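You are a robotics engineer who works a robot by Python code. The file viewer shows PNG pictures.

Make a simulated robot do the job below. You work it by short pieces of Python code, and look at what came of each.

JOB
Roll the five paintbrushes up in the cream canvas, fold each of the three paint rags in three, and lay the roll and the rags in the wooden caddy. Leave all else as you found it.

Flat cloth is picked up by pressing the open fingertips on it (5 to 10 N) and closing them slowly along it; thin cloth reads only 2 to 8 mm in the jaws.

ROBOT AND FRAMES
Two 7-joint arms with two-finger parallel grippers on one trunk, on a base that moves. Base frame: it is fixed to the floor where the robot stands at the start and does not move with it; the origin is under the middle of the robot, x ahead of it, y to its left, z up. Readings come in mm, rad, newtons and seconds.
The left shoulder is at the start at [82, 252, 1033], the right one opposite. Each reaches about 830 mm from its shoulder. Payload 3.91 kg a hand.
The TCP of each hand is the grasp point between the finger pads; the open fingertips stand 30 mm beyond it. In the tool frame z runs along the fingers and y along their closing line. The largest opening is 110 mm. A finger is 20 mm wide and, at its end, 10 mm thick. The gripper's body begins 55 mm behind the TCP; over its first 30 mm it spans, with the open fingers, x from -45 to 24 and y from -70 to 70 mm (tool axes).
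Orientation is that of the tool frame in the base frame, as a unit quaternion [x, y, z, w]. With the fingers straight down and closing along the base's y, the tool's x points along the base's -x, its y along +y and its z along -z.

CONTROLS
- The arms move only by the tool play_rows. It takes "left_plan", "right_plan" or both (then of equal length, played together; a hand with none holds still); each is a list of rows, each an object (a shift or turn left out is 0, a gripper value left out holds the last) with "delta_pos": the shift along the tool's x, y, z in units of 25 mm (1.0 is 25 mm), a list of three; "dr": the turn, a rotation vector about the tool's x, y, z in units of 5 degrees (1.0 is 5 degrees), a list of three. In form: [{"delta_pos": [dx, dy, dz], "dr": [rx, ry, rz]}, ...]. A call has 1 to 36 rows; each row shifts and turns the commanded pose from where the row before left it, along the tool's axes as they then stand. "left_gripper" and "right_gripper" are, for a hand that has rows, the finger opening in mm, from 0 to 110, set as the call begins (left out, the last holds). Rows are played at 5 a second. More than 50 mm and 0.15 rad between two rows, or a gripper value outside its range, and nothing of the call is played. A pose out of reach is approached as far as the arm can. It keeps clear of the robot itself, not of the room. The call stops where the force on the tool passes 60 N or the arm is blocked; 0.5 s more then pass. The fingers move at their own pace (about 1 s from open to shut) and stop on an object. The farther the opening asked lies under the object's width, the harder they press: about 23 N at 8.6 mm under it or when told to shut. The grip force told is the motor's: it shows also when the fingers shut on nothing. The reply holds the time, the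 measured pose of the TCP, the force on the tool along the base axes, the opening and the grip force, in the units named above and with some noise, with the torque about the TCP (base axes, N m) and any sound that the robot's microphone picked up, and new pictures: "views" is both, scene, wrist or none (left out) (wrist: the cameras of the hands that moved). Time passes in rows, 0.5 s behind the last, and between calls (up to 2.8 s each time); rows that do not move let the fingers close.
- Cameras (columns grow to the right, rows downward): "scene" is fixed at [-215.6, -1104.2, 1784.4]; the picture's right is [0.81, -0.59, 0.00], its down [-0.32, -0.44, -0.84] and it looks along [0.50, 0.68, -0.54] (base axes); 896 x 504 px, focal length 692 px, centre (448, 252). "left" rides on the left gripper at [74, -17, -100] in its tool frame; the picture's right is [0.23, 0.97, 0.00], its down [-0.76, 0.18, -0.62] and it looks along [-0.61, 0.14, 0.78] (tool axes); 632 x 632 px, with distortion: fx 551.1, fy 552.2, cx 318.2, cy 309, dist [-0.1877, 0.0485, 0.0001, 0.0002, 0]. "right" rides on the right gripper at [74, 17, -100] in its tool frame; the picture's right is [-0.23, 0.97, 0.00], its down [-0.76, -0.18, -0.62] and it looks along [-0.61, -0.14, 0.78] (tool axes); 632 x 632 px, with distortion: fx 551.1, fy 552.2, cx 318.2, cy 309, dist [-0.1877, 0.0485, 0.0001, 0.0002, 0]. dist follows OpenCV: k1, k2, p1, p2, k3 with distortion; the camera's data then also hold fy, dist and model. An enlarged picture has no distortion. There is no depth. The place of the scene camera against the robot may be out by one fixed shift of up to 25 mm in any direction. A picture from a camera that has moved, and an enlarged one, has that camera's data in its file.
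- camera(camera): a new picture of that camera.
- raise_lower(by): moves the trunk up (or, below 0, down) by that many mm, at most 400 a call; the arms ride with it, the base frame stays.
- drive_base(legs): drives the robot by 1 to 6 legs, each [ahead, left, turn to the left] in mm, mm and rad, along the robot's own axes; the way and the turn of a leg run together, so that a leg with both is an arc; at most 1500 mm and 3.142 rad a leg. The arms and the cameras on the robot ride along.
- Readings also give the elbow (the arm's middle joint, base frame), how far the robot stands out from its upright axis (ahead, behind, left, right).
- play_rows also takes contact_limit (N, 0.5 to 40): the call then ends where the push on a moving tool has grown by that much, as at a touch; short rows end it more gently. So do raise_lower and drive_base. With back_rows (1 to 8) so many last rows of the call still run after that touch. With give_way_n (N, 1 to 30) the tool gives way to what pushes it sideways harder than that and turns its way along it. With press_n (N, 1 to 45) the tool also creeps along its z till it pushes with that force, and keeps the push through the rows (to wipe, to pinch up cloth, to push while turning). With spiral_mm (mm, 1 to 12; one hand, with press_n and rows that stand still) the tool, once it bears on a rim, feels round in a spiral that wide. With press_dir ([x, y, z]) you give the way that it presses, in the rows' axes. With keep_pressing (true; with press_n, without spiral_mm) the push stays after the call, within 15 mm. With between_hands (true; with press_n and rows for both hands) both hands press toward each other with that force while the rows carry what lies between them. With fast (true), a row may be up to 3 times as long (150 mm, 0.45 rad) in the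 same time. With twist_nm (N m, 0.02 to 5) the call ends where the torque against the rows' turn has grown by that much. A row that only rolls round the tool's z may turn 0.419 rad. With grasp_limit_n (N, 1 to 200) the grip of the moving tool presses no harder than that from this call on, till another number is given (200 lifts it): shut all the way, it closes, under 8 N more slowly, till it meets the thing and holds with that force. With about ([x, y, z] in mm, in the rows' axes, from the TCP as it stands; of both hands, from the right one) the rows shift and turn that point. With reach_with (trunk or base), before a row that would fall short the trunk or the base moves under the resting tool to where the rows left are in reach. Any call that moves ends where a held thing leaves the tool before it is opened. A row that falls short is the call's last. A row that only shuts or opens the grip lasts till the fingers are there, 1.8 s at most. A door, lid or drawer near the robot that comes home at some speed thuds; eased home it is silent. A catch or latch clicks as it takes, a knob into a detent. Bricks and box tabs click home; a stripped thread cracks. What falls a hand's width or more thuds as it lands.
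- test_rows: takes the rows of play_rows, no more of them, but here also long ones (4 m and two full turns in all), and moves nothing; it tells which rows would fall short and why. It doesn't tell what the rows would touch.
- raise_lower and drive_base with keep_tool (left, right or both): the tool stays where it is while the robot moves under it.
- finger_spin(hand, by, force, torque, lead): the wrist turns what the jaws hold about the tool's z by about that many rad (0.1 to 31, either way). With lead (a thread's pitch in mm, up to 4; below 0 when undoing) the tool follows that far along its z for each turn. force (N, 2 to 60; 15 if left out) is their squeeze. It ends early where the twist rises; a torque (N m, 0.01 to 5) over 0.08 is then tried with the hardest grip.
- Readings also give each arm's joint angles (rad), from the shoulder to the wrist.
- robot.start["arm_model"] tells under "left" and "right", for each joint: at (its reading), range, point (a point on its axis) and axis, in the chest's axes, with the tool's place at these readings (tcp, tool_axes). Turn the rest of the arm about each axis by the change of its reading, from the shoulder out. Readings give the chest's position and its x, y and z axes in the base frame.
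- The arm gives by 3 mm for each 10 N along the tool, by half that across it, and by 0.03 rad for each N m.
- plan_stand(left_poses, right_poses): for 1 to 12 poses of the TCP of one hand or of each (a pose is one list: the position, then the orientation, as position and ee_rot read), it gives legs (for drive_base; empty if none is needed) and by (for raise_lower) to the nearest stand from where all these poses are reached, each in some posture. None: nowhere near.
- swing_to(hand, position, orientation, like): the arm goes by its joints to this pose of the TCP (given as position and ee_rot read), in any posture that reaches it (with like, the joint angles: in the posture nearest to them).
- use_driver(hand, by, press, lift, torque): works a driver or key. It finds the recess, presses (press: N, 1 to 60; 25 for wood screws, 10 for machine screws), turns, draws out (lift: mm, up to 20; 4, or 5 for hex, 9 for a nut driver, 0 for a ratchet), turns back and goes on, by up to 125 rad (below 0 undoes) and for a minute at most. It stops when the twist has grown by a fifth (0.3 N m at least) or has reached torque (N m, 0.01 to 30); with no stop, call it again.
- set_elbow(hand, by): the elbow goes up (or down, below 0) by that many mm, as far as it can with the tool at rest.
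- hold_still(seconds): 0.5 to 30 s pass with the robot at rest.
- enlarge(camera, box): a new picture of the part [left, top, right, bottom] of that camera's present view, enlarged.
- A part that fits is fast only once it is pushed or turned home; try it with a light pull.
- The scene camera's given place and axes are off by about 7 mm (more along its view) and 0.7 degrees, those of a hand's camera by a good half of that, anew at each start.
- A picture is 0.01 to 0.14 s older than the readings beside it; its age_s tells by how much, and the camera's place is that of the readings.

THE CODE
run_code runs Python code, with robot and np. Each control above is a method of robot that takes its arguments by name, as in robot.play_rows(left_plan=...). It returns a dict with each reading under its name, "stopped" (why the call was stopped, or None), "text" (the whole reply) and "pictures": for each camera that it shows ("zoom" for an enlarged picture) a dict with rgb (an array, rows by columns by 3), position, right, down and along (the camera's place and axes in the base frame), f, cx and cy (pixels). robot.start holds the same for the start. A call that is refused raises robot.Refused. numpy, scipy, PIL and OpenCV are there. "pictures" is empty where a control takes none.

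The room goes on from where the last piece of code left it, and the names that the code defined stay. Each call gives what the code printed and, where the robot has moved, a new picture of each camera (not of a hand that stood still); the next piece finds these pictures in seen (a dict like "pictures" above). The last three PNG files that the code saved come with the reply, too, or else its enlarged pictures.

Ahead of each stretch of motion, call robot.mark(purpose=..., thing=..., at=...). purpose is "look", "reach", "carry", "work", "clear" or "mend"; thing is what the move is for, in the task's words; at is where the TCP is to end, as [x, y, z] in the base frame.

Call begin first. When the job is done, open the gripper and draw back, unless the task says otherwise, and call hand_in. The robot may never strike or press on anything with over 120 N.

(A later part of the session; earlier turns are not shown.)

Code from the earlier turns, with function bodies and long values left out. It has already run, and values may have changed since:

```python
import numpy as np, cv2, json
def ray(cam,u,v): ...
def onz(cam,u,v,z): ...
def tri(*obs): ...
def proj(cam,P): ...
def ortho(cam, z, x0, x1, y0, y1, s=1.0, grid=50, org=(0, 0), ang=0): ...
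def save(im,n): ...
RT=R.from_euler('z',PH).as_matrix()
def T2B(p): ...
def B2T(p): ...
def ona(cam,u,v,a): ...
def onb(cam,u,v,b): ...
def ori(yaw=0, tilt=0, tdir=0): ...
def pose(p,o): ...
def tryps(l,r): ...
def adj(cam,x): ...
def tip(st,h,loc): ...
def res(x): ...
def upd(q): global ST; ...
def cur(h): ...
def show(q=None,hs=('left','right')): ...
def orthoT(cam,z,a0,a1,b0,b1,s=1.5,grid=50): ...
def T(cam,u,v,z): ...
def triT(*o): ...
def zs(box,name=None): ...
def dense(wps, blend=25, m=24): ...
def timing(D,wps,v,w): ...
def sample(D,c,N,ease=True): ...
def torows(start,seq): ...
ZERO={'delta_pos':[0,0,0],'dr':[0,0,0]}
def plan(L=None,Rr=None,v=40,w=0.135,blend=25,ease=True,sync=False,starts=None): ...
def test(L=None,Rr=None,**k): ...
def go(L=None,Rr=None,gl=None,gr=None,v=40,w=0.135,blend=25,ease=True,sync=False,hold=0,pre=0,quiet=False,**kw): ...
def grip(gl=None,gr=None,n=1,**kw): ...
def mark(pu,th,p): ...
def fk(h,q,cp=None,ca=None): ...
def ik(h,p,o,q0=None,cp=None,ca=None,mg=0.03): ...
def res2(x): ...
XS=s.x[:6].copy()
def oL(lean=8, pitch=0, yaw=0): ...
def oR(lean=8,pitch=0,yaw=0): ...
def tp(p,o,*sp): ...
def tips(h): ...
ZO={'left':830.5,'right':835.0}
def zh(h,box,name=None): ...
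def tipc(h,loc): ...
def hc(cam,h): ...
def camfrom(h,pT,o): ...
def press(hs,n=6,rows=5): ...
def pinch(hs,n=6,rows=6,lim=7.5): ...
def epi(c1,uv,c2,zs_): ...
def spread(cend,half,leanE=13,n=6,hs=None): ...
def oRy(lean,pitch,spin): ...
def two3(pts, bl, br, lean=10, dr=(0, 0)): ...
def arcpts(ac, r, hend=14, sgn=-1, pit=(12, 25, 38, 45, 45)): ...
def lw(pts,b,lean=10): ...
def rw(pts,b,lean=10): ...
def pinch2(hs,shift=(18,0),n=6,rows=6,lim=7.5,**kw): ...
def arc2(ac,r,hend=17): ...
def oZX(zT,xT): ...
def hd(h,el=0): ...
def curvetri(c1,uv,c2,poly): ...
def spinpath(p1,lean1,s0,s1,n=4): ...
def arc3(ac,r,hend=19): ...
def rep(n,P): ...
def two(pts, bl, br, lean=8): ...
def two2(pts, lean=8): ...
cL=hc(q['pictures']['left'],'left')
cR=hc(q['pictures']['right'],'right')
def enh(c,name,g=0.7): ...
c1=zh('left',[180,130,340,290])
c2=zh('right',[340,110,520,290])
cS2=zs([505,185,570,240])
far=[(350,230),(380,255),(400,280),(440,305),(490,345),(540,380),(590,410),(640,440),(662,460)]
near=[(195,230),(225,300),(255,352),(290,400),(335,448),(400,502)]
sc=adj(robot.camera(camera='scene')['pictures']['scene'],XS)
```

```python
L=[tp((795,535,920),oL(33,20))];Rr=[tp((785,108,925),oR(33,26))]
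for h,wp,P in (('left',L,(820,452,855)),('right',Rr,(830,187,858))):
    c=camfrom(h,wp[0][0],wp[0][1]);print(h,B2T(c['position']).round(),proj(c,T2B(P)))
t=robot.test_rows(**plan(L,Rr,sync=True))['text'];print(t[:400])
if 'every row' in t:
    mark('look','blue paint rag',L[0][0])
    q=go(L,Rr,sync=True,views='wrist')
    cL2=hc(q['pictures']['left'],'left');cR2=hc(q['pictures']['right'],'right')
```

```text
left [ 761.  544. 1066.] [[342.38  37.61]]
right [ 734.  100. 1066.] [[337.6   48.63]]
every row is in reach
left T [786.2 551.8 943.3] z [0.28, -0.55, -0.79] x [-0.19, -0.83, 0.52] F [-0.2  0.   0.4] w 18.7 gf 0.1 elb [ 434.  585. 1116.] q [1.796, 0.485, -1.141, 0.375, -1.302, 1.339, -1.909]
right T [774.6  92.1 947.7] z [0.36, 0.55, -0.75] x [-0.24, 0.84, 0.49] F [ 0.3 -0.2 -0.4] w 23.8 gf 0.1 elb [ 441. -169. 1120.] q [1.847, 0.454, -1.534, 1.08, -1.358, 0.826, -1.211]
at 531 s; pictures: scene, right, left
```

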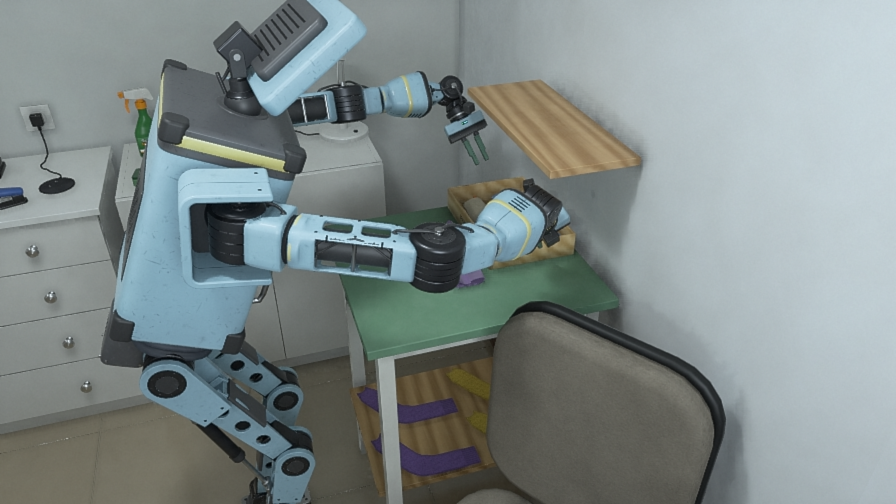

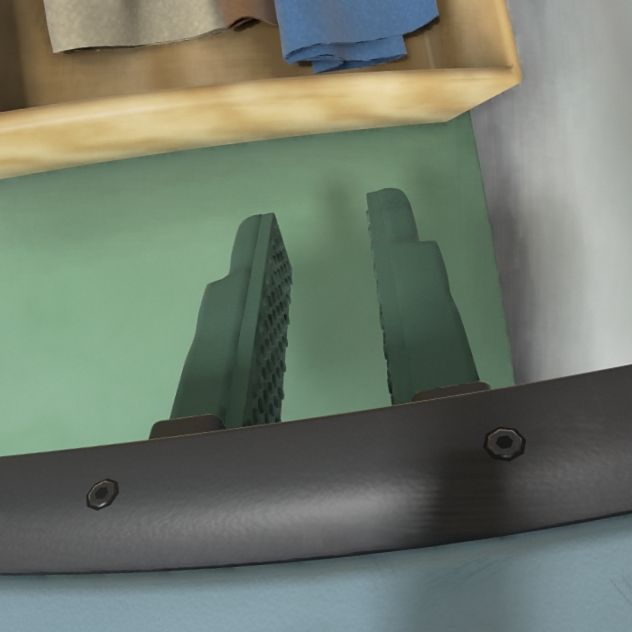

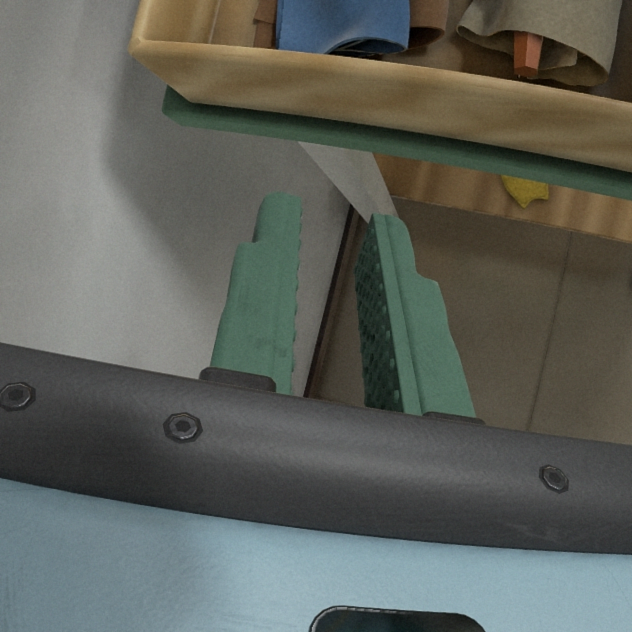

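```python
z1=zh('left',[265,0,425,160]);enh(z1,'l.png',0.55)
z2=zh('right',[270,0,445,175]);enh(z2,'r.png',0.55)
z3=zh('left',[315,0,421,106]);save((255*(z3['rgb']/255.)**0.45).astype(np.uint8),'l2.png')
```

```text
at 531 s; pictures: l.png, r.png, l2.png
```

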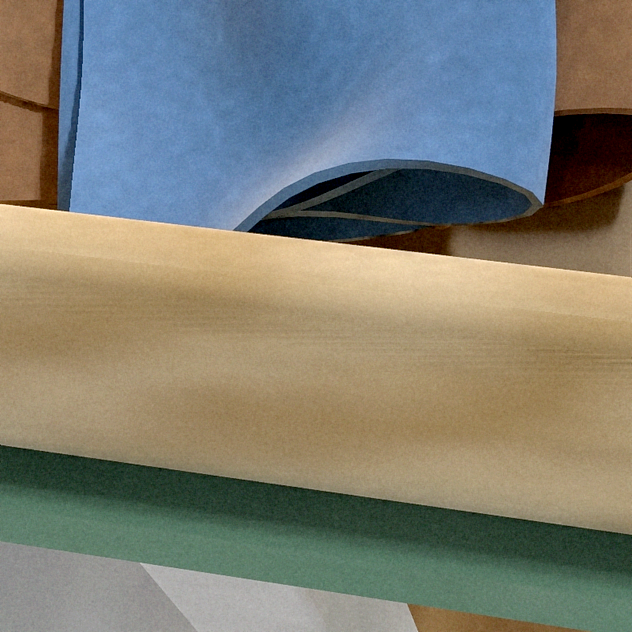

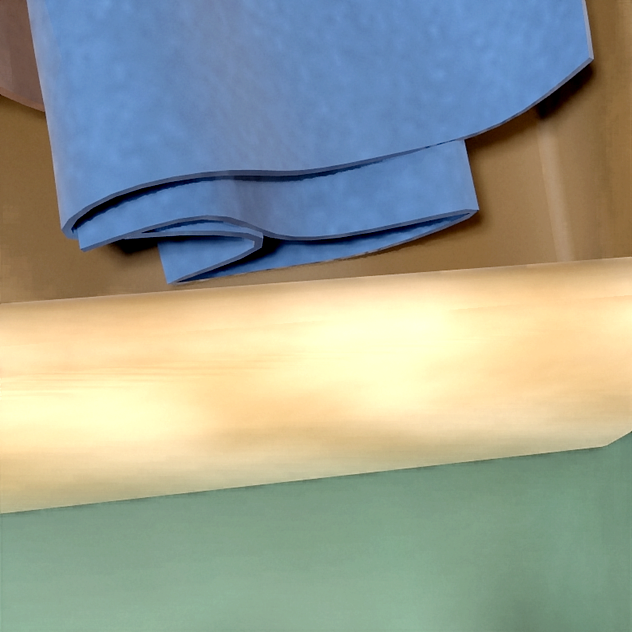

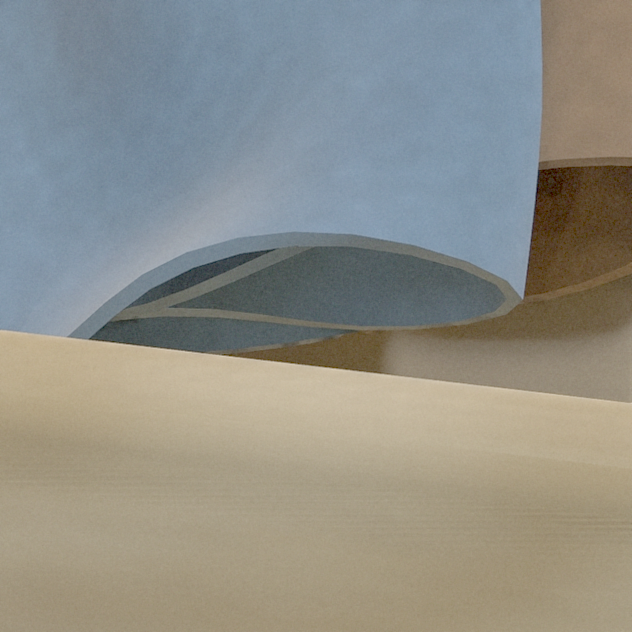

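```python
Z1=hc(z1,'left');Z2=hc(z2,'right')
print('L near corner',triT((cL,315,233),(Z1,541,205)))
print('R near corner',triT((cR,364,225),(Z2,68,232)),triT((cR,366,222),(Z2,68,232)))
print('R far crease',triT((cR,470,185),(Z2,477,212)))
print('R top corner',triT((cR,507,153),(Z2,592,60)))
for b in (446,450,454):
    print(b,[onb(Z1,*uv,b).round(0).tolist() for uv in [(541,205),(470,172),(390,160),(310,180),(245,228),(275,215),(400,222),(450,226),(340,241),(390,171)]])
for b in (184,188):
    print(b,[onb(Z2,*uv,b).round(0).tolist() for uv in [(68,232),(120,195),(240,172),(340,168),(262,240),(170,283),(477,212),(82,250),(200,218)]])
print('brown L end',[onb(Z1,*uv,440).round(0).tolist() for uv in [(556,108),(632,110),(552,200),(632,180)]])
```

```text
L near corner (array([793. , 449.8, 845.2]), [0.2, 0.2])
R near corner (array([805.4, 185.1, 855.3]), [1.2, 1.2]) (array([806.4, 185.6, 854.2]), [0.6, 0.6])
R far crease (array([861.5, 184.3, 854.4]), [1.7, 1.7])
R top corner (array([874.8, 197.6, 865.9]), [1.5, 1.5])
446 [[794.0, 446.0, 837.0], [802.0, 446.0, 843.0], [811.0, 446.0, 844.0], [822.0, 446.0, 837.0], [833.0, 446.0, 821.0], [828.0, 446.0, 826.0], [812.0, 446.0, 828.0], [806.0, 446.0, 828.0], [821.0, 446.0, 821.0], [812.0, 446.0, 841.0]]
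450 [[793.0, 450.0, 846.0], [801.0, 450.0, 852.0], [809.0, 450.0, 853.0], [820.0, 450.0, 846.0], [830.0, 450.0, 831.0], [826.0, 450.0, 836.0], [810.0, 450.0, 838.0], [804.0, 450.0, 838.0], [819.0, 450.0, 831.0], [810.0, 450.0, 850.0]]
454 [[792.0, 454.0, 855.0], [799.0, 454.0, 861.0], [807.0, 454.0, 862.0], [817.0, 454.0, 855.0], [827.0, 454.0, 841.0], [823.0, 454.0, 846.0], [808.0, 454.0, 847.0], [802.0, 454.0, 848.0], [816.0, 454.0, 840.0], [808.0, 454.0, 859.0]]
184 [[806.0, 184.0, 858.0], [810.0, 184.0, 868.0], [823.0, 184.0, 872.0], [836.0, 184.0, 872.0], [833.0, 184.0, 852.0], [825.0, 184.0, 840.0], [862.0, 184.0, 857.0], [809.0, 184.0, 853.0], [822.0, 184.0, 860.0]]
188 [[809.0, 188.0, 849.0], [813.0, 188.0, 858.0], [827.0, 188.0, 863.0], [841.0, 188.0, 862.0], [838.0, 188.0, 842.0], [829.0, 188.0, 829.0], [868.0, 188.0, 847.0], [812.0, 188.0, 843.0], [826.0, 188.0, 850.0]]
brown L end [[793.0, 440.0, 847.0], [785.0, 440.0, 848.0], [795.0, 440.0, 824.0], [785.0, 440.0, 832.0]]
at 531 s; pictures: none, as the robot has not moved
```

```python
L=[tp((785,460,915),oL(12,32)),tp((797,400,893),oL(2,30)),tp((804,397,877),oL(2,27))]
Rr=[tp((700,115,930),oR(20,16)),tp((590,140,905),oR(8,5)),tp((574,146,ZO['right']+45),oR(8,5))]
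t=robot.test_rows(**plan(L,Rr,sync=True))['text'];print(t[:400])
if 'every row' in t:
    mark('mend','blue paint rag',L[-1][0])
    q=go(L,Rr,gl=22,gr=50,sync=True,views='wrist')
    cL3=hc(q['pictures']['left'],'left');cR3=hc(q['pictures']['right'],'right')
    cS=zs([465,175,575,255],'s2.png');print(tips('left'),tips('right'))
```

```text
every row is in reach
left T [790.6 397.8 903.2] z [0.45, -0.03, -0.89] x [-0.01, -1.0, 0.03] F [-0.3 -0.3  0.1] w 21.8 gf 0.1 elb [ 442.  561. 1108.] q [1.81, 0.415, -1.524, 1.052, -1.983, 1.077, -0.855]
right T [570.5 141.5 909.5] z [0.08, 0.14, -0.99] x [-0.01, 0.99, 0.14] F [ 0.3 -0.2 -0.3] w 49.6 gf 0.0 elb [ 446. -161. 1180.] q [2.07, 0.426, -1.874, 1.737, -1.59, 1.138, -0.26]
[804.19 396.81 876.47] [573.03 145.59 879.89]
at 533 s; pictures: scene, right, left, s2.png
```

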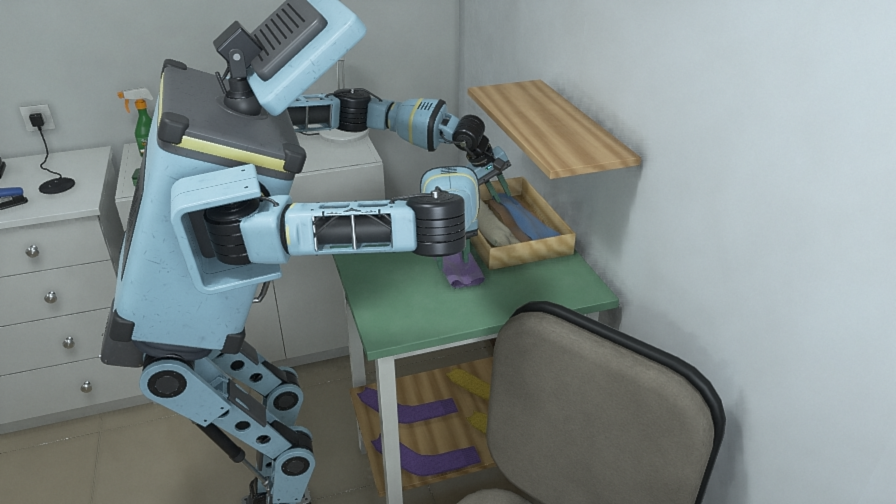

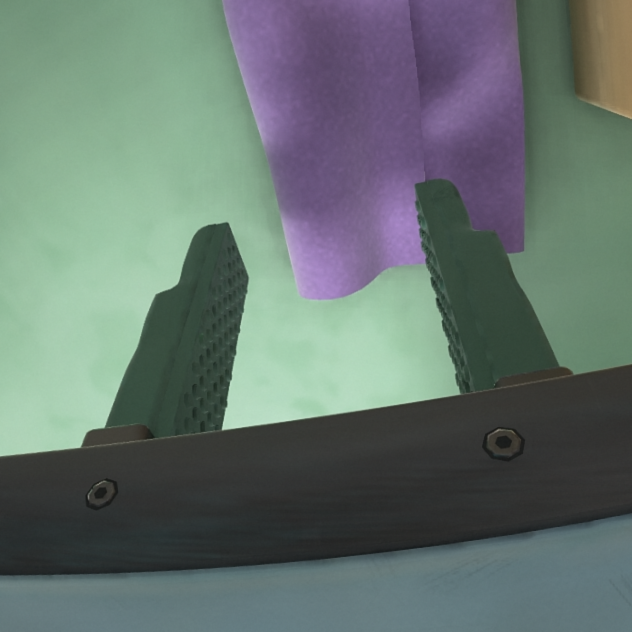

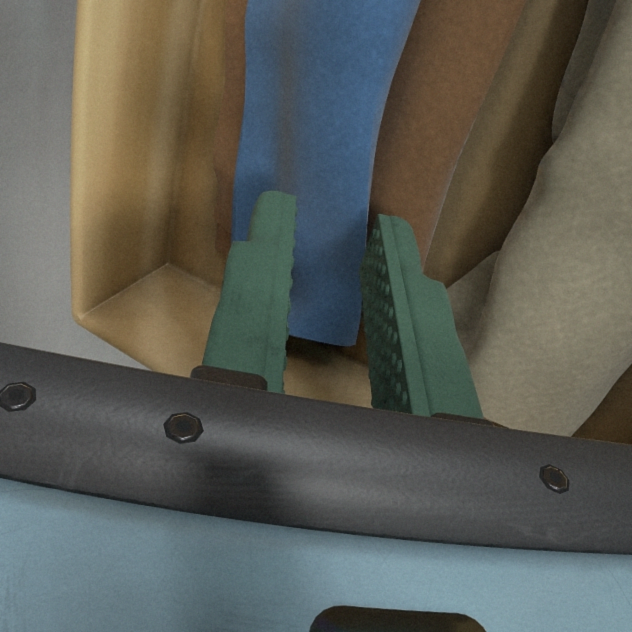

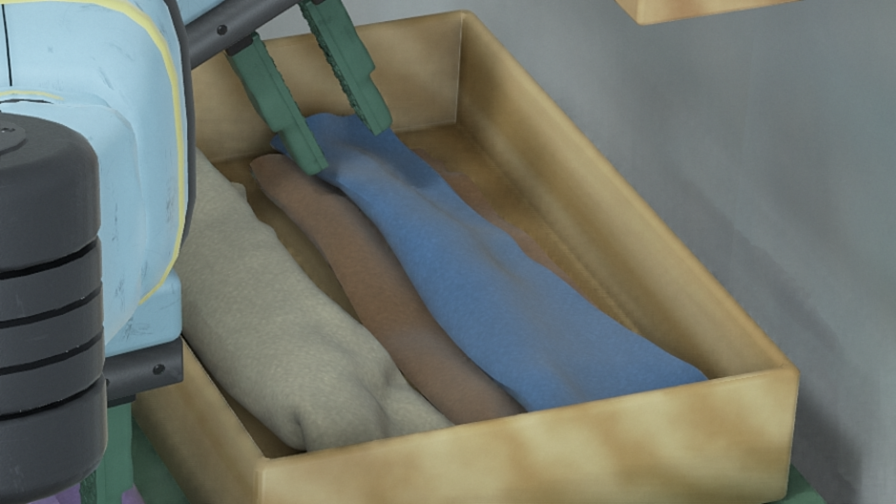

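```python
cSl=dict(cS);cSl['position']=np.array(cS['position'])+np.array([0,0,-4.5])
nearS=[(273,147),(318,177),(350,197),(380,232),(410,280),(450,340)]
for uv in [(356,346),(366,250),(371,180),(380,120),(400,55),(420,0)]:
    print(uv,curvetri(cL3,uv,cSl,nearS),T(cL3,*uv,850))
print('corner',triT((cL3,356,346),(cL,315,233)),triT((cL3,356,346),(Z1,541,205)))
brS=[(250,162),(265,195),(310,235),(345,295),(385,355),(420,398)]
for uv in [(430,275),(450,190),(480,100),(520,10)]:
    print('brown',uv,curvetri(cL3,uv,cSl,brS))
# fingertips as check of the scene camera
p,o=cur('left');M=RT.T@o.as_matrix()
for s in (1,-1):
    for x in (10,-10):
        P=p+M@np.array([x,s*10.9,30]);print(P.round(1),proj(cSl,T2B(P)).round(),proj(cL3,T2B(P)).round())
```

```text
(356, 346) (array([791.8, 446.6, 852.3]), array([278., 150.])) [792.1 448.6 850. ]
(366, 250) (array([798. , 408. , 856.3]), array([324., 181.])) [799.5 411.5 850. ]
(371, 180) (array([802.2, 385.6, 858.1]), array([353., 200.])) [804.6 388.8 850. ]
(380, 120) (array([806.1, 369.6, 853.3]), array([376., 227.])) [807.2 370.5 850. ]
(400, 55) (array([806.8, 351.3, 850.2]), array([394., 254.])) [807.  351.4 850. ]
(420, 0) (array([805.9, 336.2, 849.6]), array([406., 273.])) [806.  336.1 850. ]
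corner (array([791.5, 447.8, 850.6]), [0.5, 0.5]) (array([792.8, 450.7, 847.4]), [0.1, 0.1])
brown (430, 275) (array([777.4, 411.9, 846.8]), array([274., 203.]))
brown (450, 190) (array([781.3, 383.1, 847.1]), array([308., 233.]))
brown (480, 100) (array([783.4, 357.3, 839.7]), array([334., 277.]))
brown (520, 10) (array([781.8, 330.9, 838.9]), array([355., 310.]))
[794.3 386.8 871.8] [[337. 173.]] [[378. 209.]]
[794.6 406.8 871.2] [[319. 152.]] [[358. 270.]]
[813.8 386.8 881.7] [[381. 146.]] [[297. 192.]]
[814.  406.8 881.1] [[363. 125.]] [[282. 255.]]
at 533 s; pictures: none, as the robot has not moved
```

```python
L=[tp((805,397,860),oL(2,26)),tp((808.2,397,851.5),oL(2,25))]
mark('mend','blue paint rag',L[-1][0])
q=go(L,None,gl=18,v=10,blend=5,views='wrist',contact_limit=3)
print(tips('left'))
cS=zs([478,178,528,222],'s2.png');z1=zh('left',[200,110,460,370],'l.png')
```

```text
left T [796.1 397.3 878.8] z [0.42, -0.03, -0.91] x [-0.01, -1.0, 0.03] F [-0.1  0.1  0.3] w 17.7 gf 0.1 elb [ 445.  544. 1098.] q [1.778, 0.363, -1.522, 0.939, -1.955, 1.054, -0.922]
[808.85 396.34 851.65]
at 534 s; pictures: scene, left, s2.png, l.png
```

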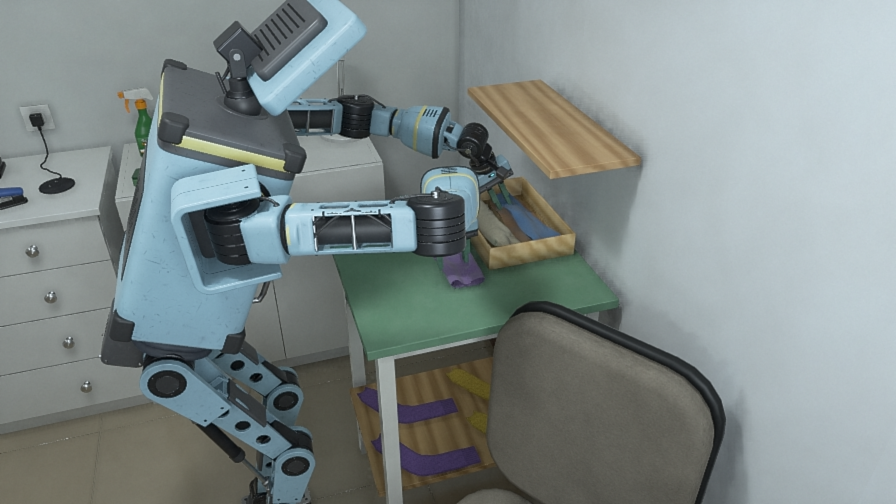

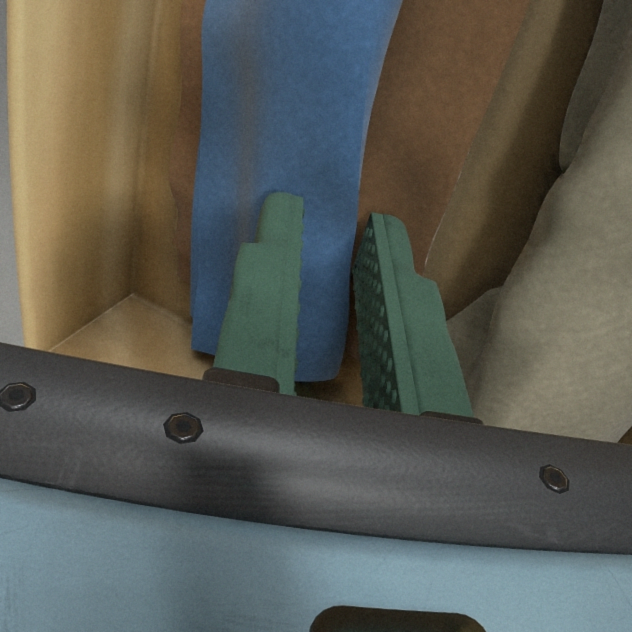

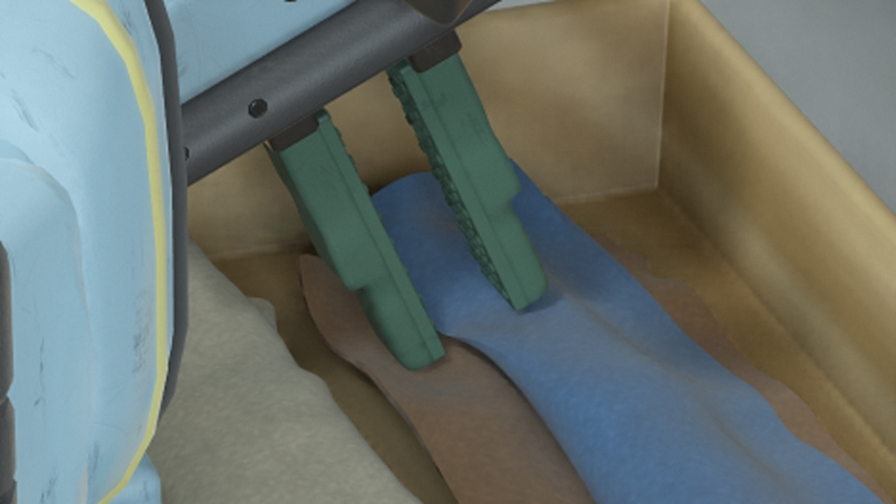

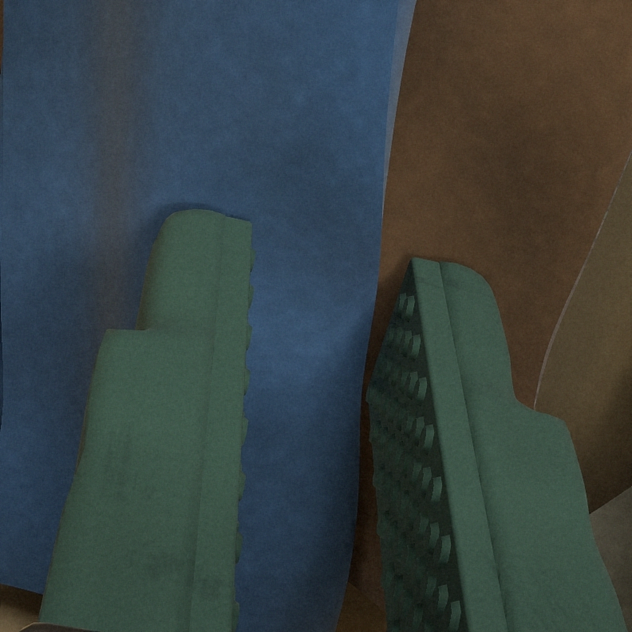

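```python
p,o=cur('left');M=RT.T@o.as_matrix();d=M.T@np.array([0,0,-1.8])/25/2
q=upd(robot.play_rows(left_plan=[{'delta_pos':d.tolist(),'dr':[0,0,0]}]*2+[ZERO]*4,left_gripper=0,grasp_limit_n=7.5,views='wrist'))
show(q,['left']);print(tips('left'))
cS=zs([478,178,528,222],'s2.png');z1=zh('left',[200,110,460,370],'l.png')
```

```text
left T [795.9 397.8 877.1] z [0.42, -0.03, -0.91] x [-0.01, -1.0, 0.03] F [ 0.3 -0.2  1.7] w 2.7 gf 8.6 elb [ 445.  544. 1097.] q [1.775, 0.363, -1.522, 0.935, -1.955, 1.051, -0.923]
[808.66 396.91 849.95]
at 536 s; pictures: scene, left, s2.png, l.png
```

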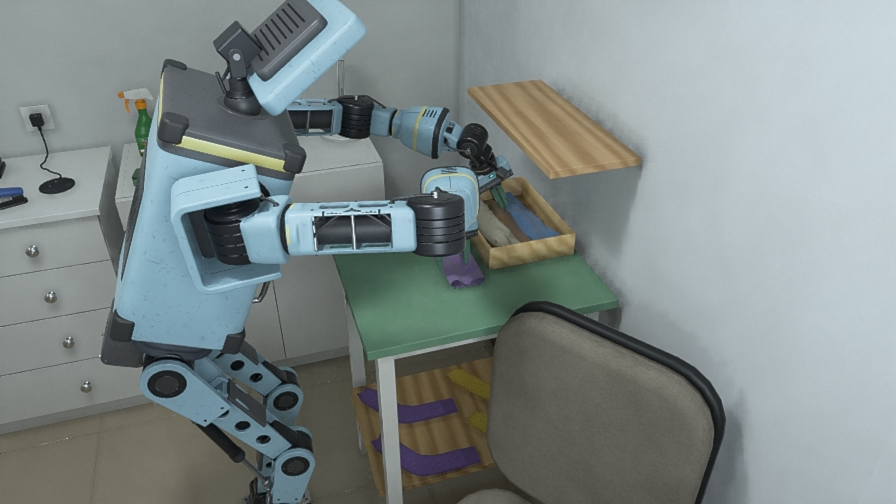

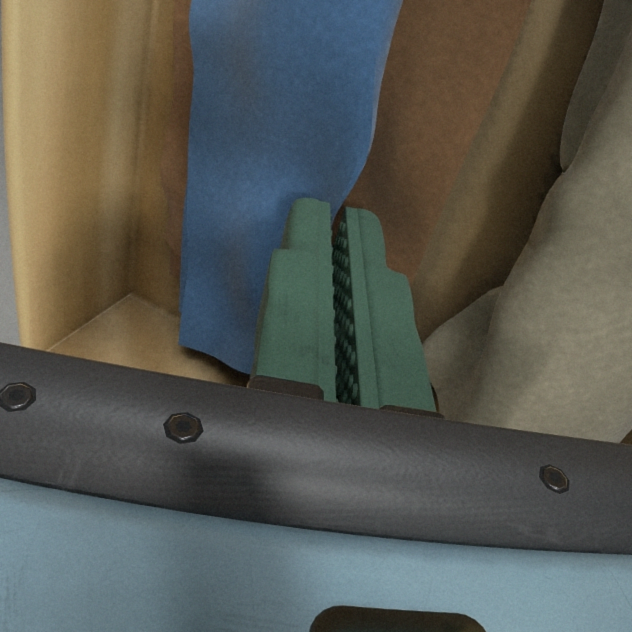

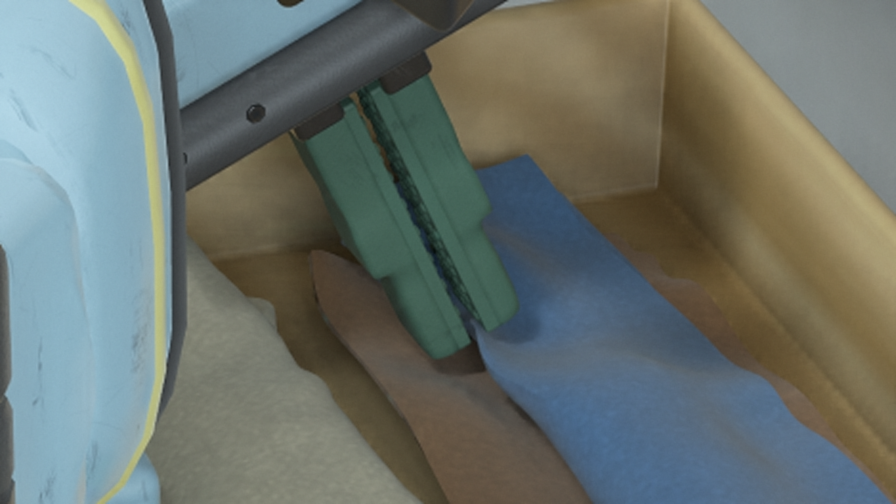

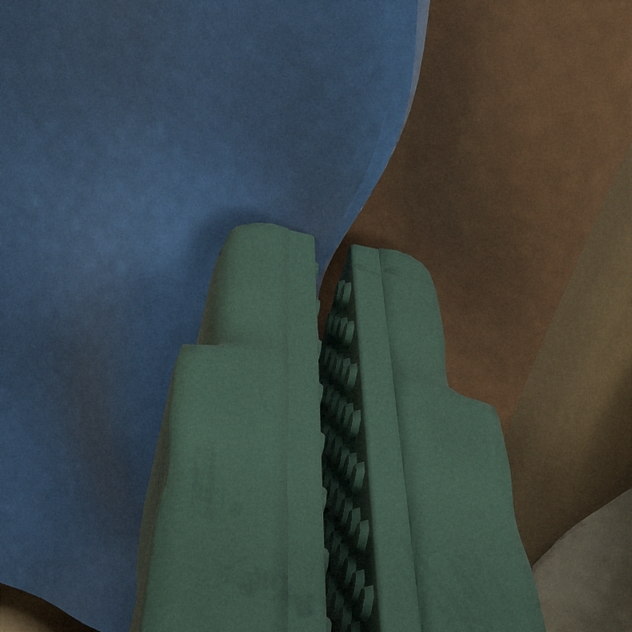

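```python
L=[tp((804,397,868),oL(2,28)),tp((784,396,874),oL(2,30))]
mark('mend','blue paint rag',L[-1][0])
q=go(L,None,v=8,blend=8,views='wrist')
print(tips('left'));cL4=hc(q['pictures']['left'],'left')
cS=zs([470,178,560,248],'s2.png')
```

```text
left T [769.6 398.  899.4] z [0.5, -0.03, -0.86] x [-0.01, -1.0, 0.03] F [ 0.1 -0.1 -0.1] w 2.0 gf 7.1 elb [ 430.  588. 1105.] q [1.792, 0.503, -1.543, 1.241, -2.08, 1.056, -0.716]
[784.58 396.93 873.45]
at 538 s; pictures: scene, left, s2.png
```

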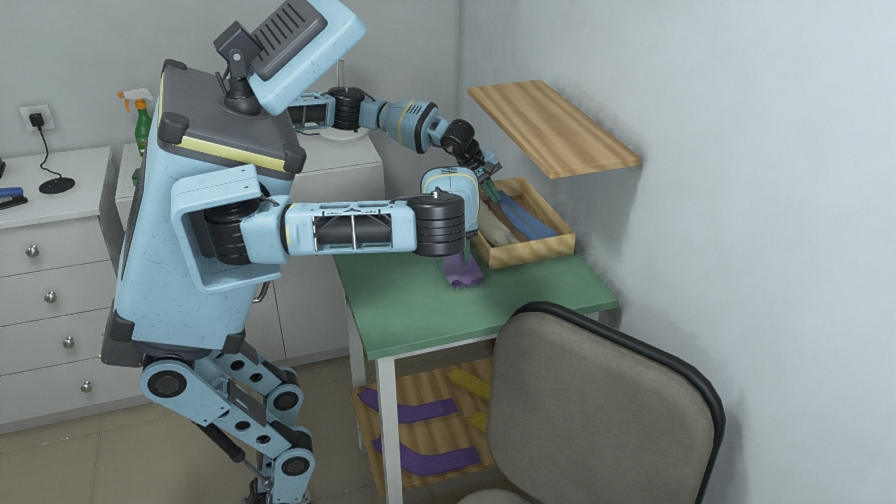

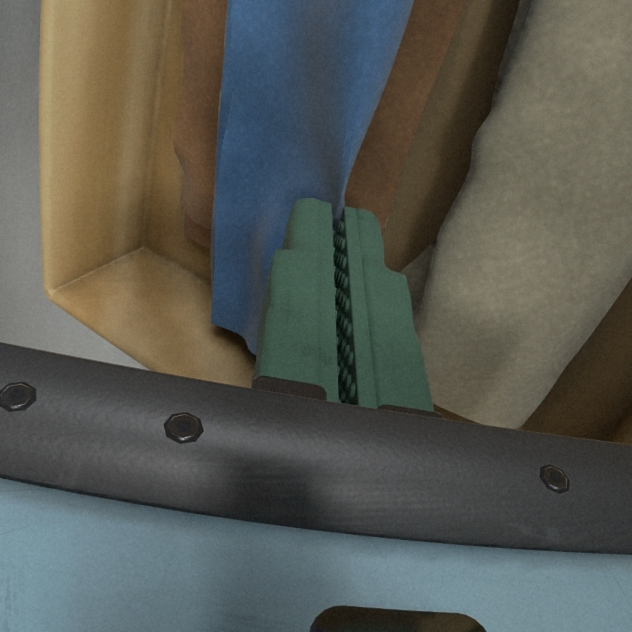

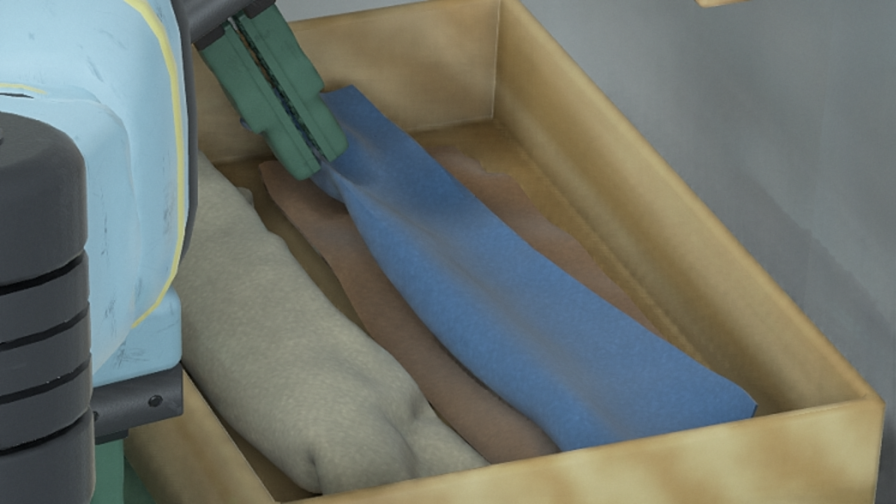

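```python
def adjL(c):
    c=dict(c);c['position']=np.array(c['position'])+T2B(np.array([2.,0,-6.5]))-T2B(np.zeros(3));return c
cSl=adjL(cS)
farS=[(353,85),(400,128),(460,180),(520,232),(590,290),(660,335),(755,398)]
nearS=[(340,195),(365,240),(395,290),(440,340),(500,398),(560,450)]
print('corner',triT((cL4,212,323),(cSl,353,85)))
for uv in [(214,250),(217,170),(222,80),(227,0)]: print('far',uv,curvetri(cL4,uv,cSl,farS))
for uv in [(352,170),(375,110),(395,55),(413,0)]: print('near',uv,curvetri(cL4,uv,cSl,nearS))
print([T(cL4,*uv,845) for uv in [(175,150),(170,0),(385,225),(465,0)]])
z1=zh('left',[160,60,440,400]);enh(z1,'l.png',0.6)
z2=zs([485,182,530,218]);enh(z2,'s1.png',0.7)
```

```text
corner (array([820. , 450.8, 871.4]), [0.5, 0.5])
far (214, 250) (array([817.9, 416.9, 878.2]), array([381., 111.]))
far (217, 170) (array([821. , 391.7, 878. ]), array([415., 141.]))
far (222, 80) (array([822. , 365.9, 880.4]), array([445., 167.]))
far (227, 0) (array([824.2, 346.2, 880.7]), array([472., 190.]))
near (352, 170) (array([786.6, 380.2, 866.9]), array([340., 195.]))
near (375, 110) (array([782.4, 361.6, 872. ]), array([348., 208.]))
near (395, 55) (array([782.6, 348.3, 868.9]), array([361., 233.]))
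near (413, 0) (array([783.7, 335.4, 864.6]), array([377., 260.]))
[array([865.4, 409.2, 845. ]), array([875.5, 357. , 845. ]), array([778.7, 401.4, 845. ]), array([777.1, 332.5, 845. ])]
at 538 s; pictures: l.png, s1.png
```

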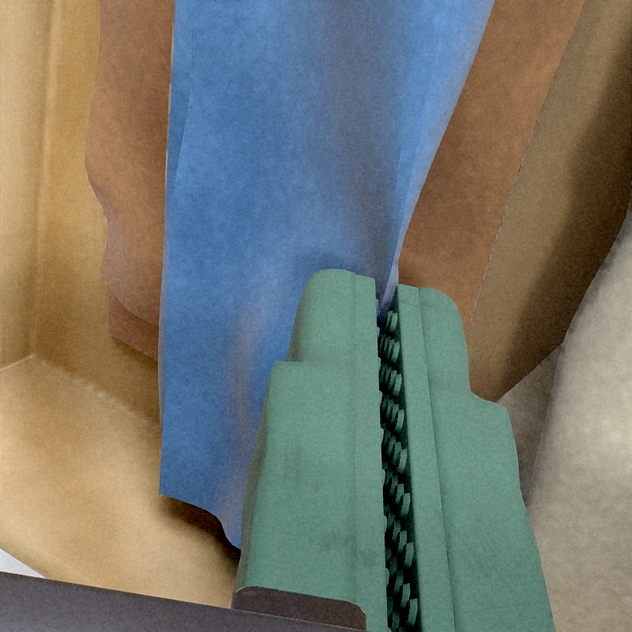

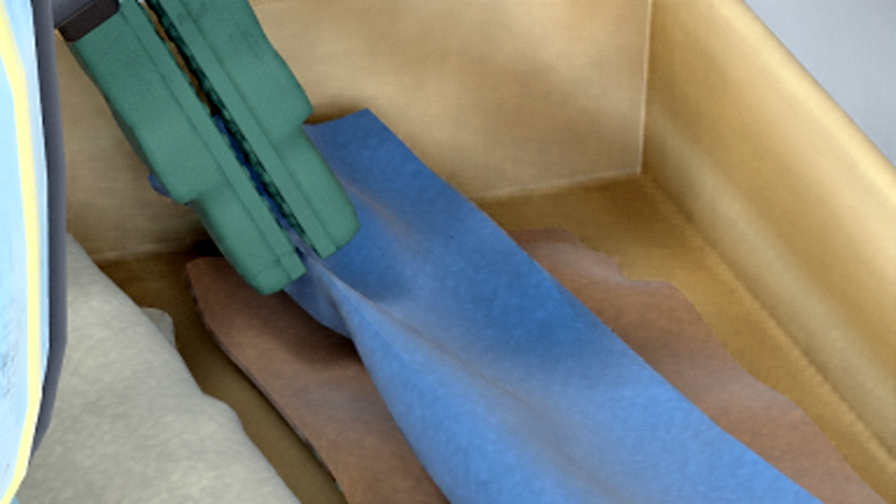

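```python
L=[tp((788,396.5,853),oL(3,25))]
mark('mend','blue paint rag',L[-1][0])
q=go(L,None,v=10,contact_limit=3,quiet=True)
L=[tp((787,397,858),oL(3,25)),tp((793,405,878),oL(3,27))]
q=go(L,None,gl=16,pre=2,v=10,blend=5,views='wrist')
print(tips('left'));cL4=hc(q['pictures']['left'],'left')
cS=zs([470,178,560,248],'s2.png')
```

```text
left T [780.6 407.4 904.3] z [0.45, -0.06, -0.89] x [-0.03, -1.0, 0.05] F [-0.2 -0.1  0.2] w 16.0 gf 0.0 elb [ 435.  580. 1108.] q [1.803, 0.475, -1.511, 1.124, -1.969, 1.075, -0.857]
[793.98 405.66 877.53]
at 541 s; pictures: scene, left, s2.png
```

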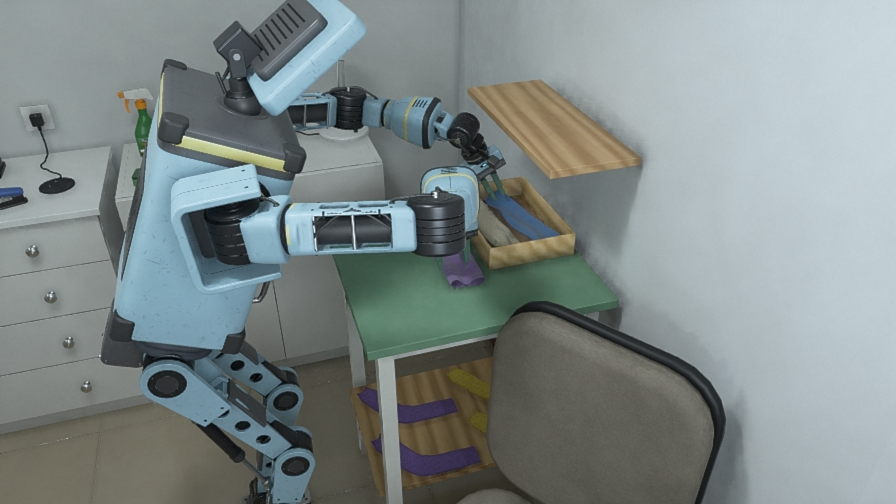

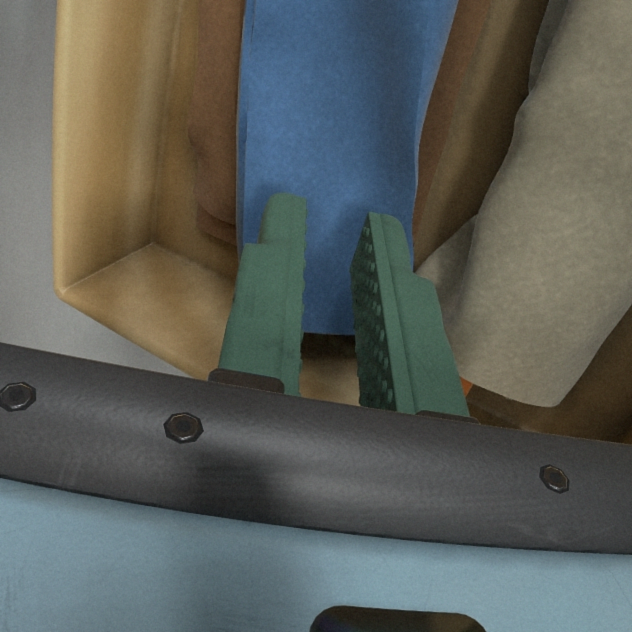

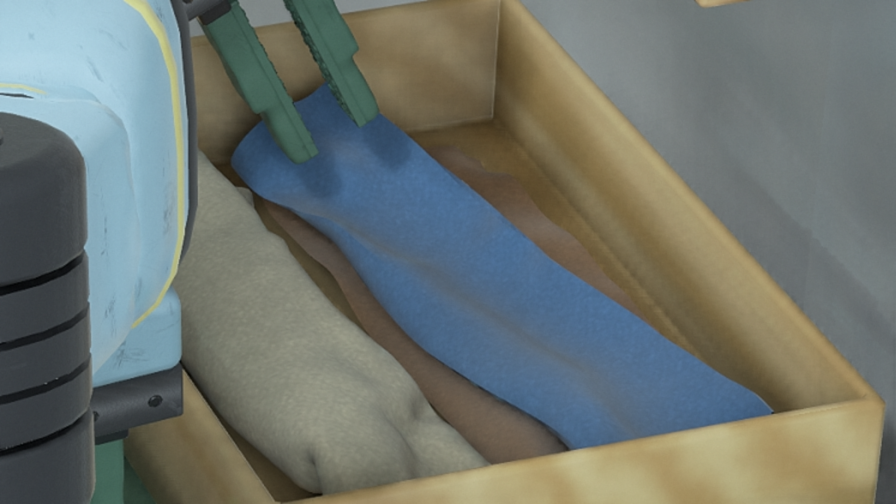

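```python
cSl=adjL(cS)
farS=[(325,85),(380,115),(440,165),(500,215),(560,265),(620,305),(700,360),(770,405)]
nearS=[(232,165),(255,192),(300,213),(330,240),(365,285),(410,338),(470,382),(540,422),(570,450)]
for uv in [(238,230),(238,160),(241,80),(247,0)]: print('far',uv,curvetri(cL4,uv,cSl,farS))
for uv in [(414,230),(417,160),(430,90),(458,0)]: print('near',uv,curvetri(cL4,uv,cSl,nearS))
print('near',[T(cSl,*uv,851).tolist() for uv in nearS])
print('far',[T(cSl,*uv,866).tolist() for uv in farS])
z1=zh('left',[180,60,500,380]);enh(z1,'l.png',0.6)
z2=zs([485,182,545,228]);enh(z2,'s1.png',0.7)
```

```text
far (238, 230) (array([830.3, 425.8, 862.5]), array([401., 132.]))
far (238, 160) (array([835.7, 403.4, 860.4]), array([437., 162.]))
far (241, 80) (array([838.5, 378.5, 861.5]), array([470., 190.]))
far (247, 0) (array([839.3, 355.5, 864.2]), array([497., 213.]))
near (414, 230) (array([776.9, 407.3, 849.7]), array([284., 206.]))
near (417, 160) (array([783.4, 386.8, 848.6]), array([321., 232.]))
near (430, 90) (array([786.8, 367.1, 844.8]), array([349., 265.]))
near (458, 0) (array([787. , 341.6, 844.8]), array([376., 298.]))
near [[768.5, 440.5, 851.0], [769.3, 418.4, 851.0], [779.5, 398.4, 851.0], [782.6, 376.2, 851.0], [782.4, 341.7, 851.0], [783.6, 302.0, 851.0], [792.1, 267.8, 851.0], [804.7, 235.8, 851.0], [807.1, 215.9, 851.0]]
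far [[814.5, 463.8, 866.0], [825.4, 435.1, 866.0], [831.8, 392.0, 866.0], [838.0, 350.4, 866.0], [844.0, 310.3, 866.0], [852.7, 277.8, 866.0], [863.4, 234.8, 866.0], [873.4, 200.3, 866.0]]
at 541 s; pictures: l.png, s1.png
```

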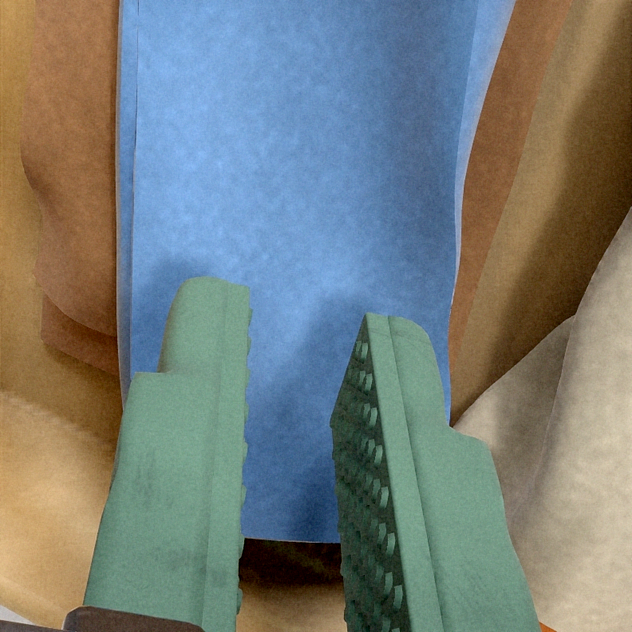

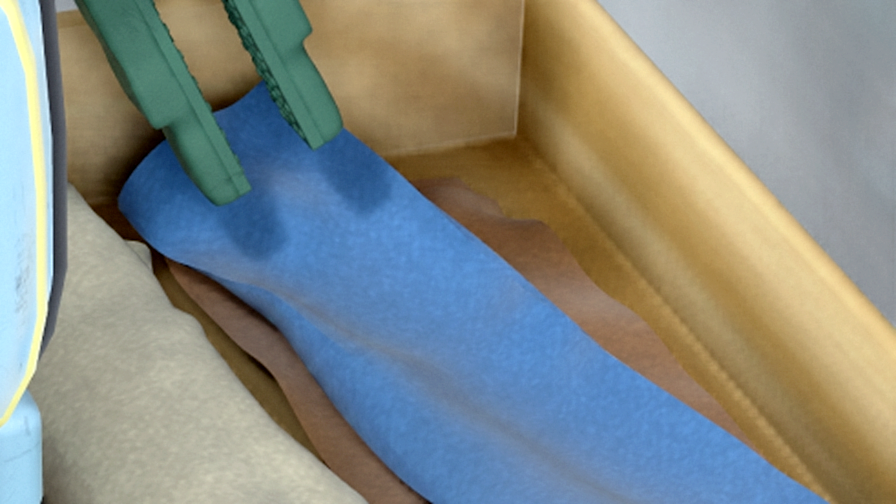

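```python
z=zs([425,85,535,195],'s1.png')
p,o=cur('left');M=RT.T@o.as_matrix();W=p-190*M[:,2];print('wrist',W.round(),proj(z,T2B(W)).round())
for dz in (40,50,60,70): print(dz,proj(z,T2B(W+np.array([0,0,dz]))).round(),proj(z,T2B(W+np.array([dz,0,0]))).round())
for a,b,zz,pi,le in [(795,425,846,13,3),(803,375,846,13,6),(805,325,846,14,10)]:
    L=[tp((a,b,zz),oL(le,pi))]
    print(robot.test_rows(**plan(L,None))['text'][:150])
```

```text
wrist [ 696.  418. 1074.] [[378. 218.]]
40 [[379. 148.]] [[447. 209.]]
50 [[380. 130.]] [[464. 207.]]
60 [[380. 112.]] [[481. 205.]]
70 [[380.  95.]] [[498. 203.]]
every row is in reach
every row is in reach
every row is in reach
at 541 s; pictures: scene, s1.png
```

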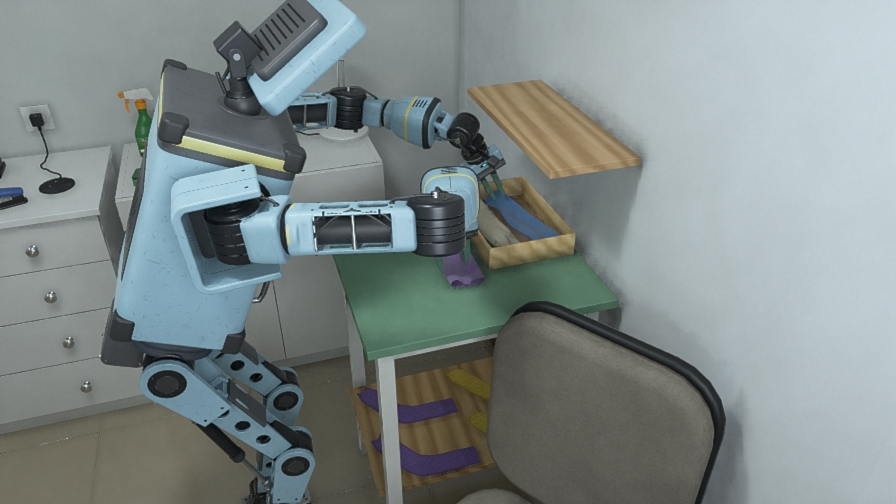

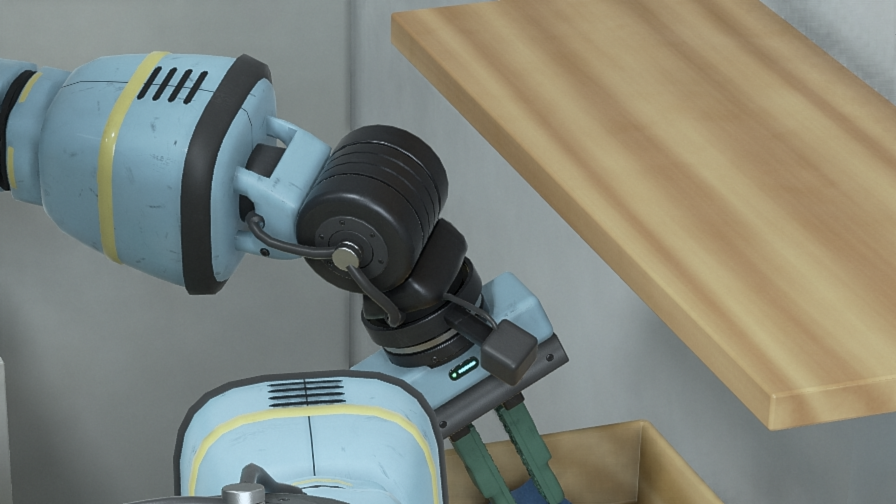

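```python
mark('mend','blue paint rag',(788,425,876))
for i,(a,b,le) in enumerate([(794,424,3),(803,376,6),(805,328,9)]):
    if i==0: L=[tp((a+2,b,869),oL(le,15))]
    else:
        t0=tips('left');L=[tp((t0[0],t0[1]-4,866),oL(le,15)),tp((a+2,b+2,867),oL(le,15))]
    go(L,None,v=30,blend=8,quiet=True)
    q=go([tp((a-1,b,842),oL(le,13))],None,v=10,contact_limit=8,quiet=True)
    print(tips('left').round(1))
q=go([tp((800,335,868),oL(8,17)),tp((775,350,905),oL(8,26))],None,v=30,blend=10,views='wrist')
cL4=hc(q['pictures']['left'],'left');cS=zs([470,178,560,248],'s2.png')
```

```text
[794.  424.1 845.3]
[802.6 376.7 844.8]
[803.5 328.  845.1]
left T [762.8 354.1 929.4] z [0.43, -0.14, -0.89] x [-0.06, -0.99, 0.13] F [ 0.3  0.1 -0.2] w 16.0 gf 0.1 elb [ 439.  573. 1117.] q [1.834, 0.452, -1.503, 1.222, -1.925, 1.101, -0.778]
at 550 s; pictures: scene, left, s2.png
```

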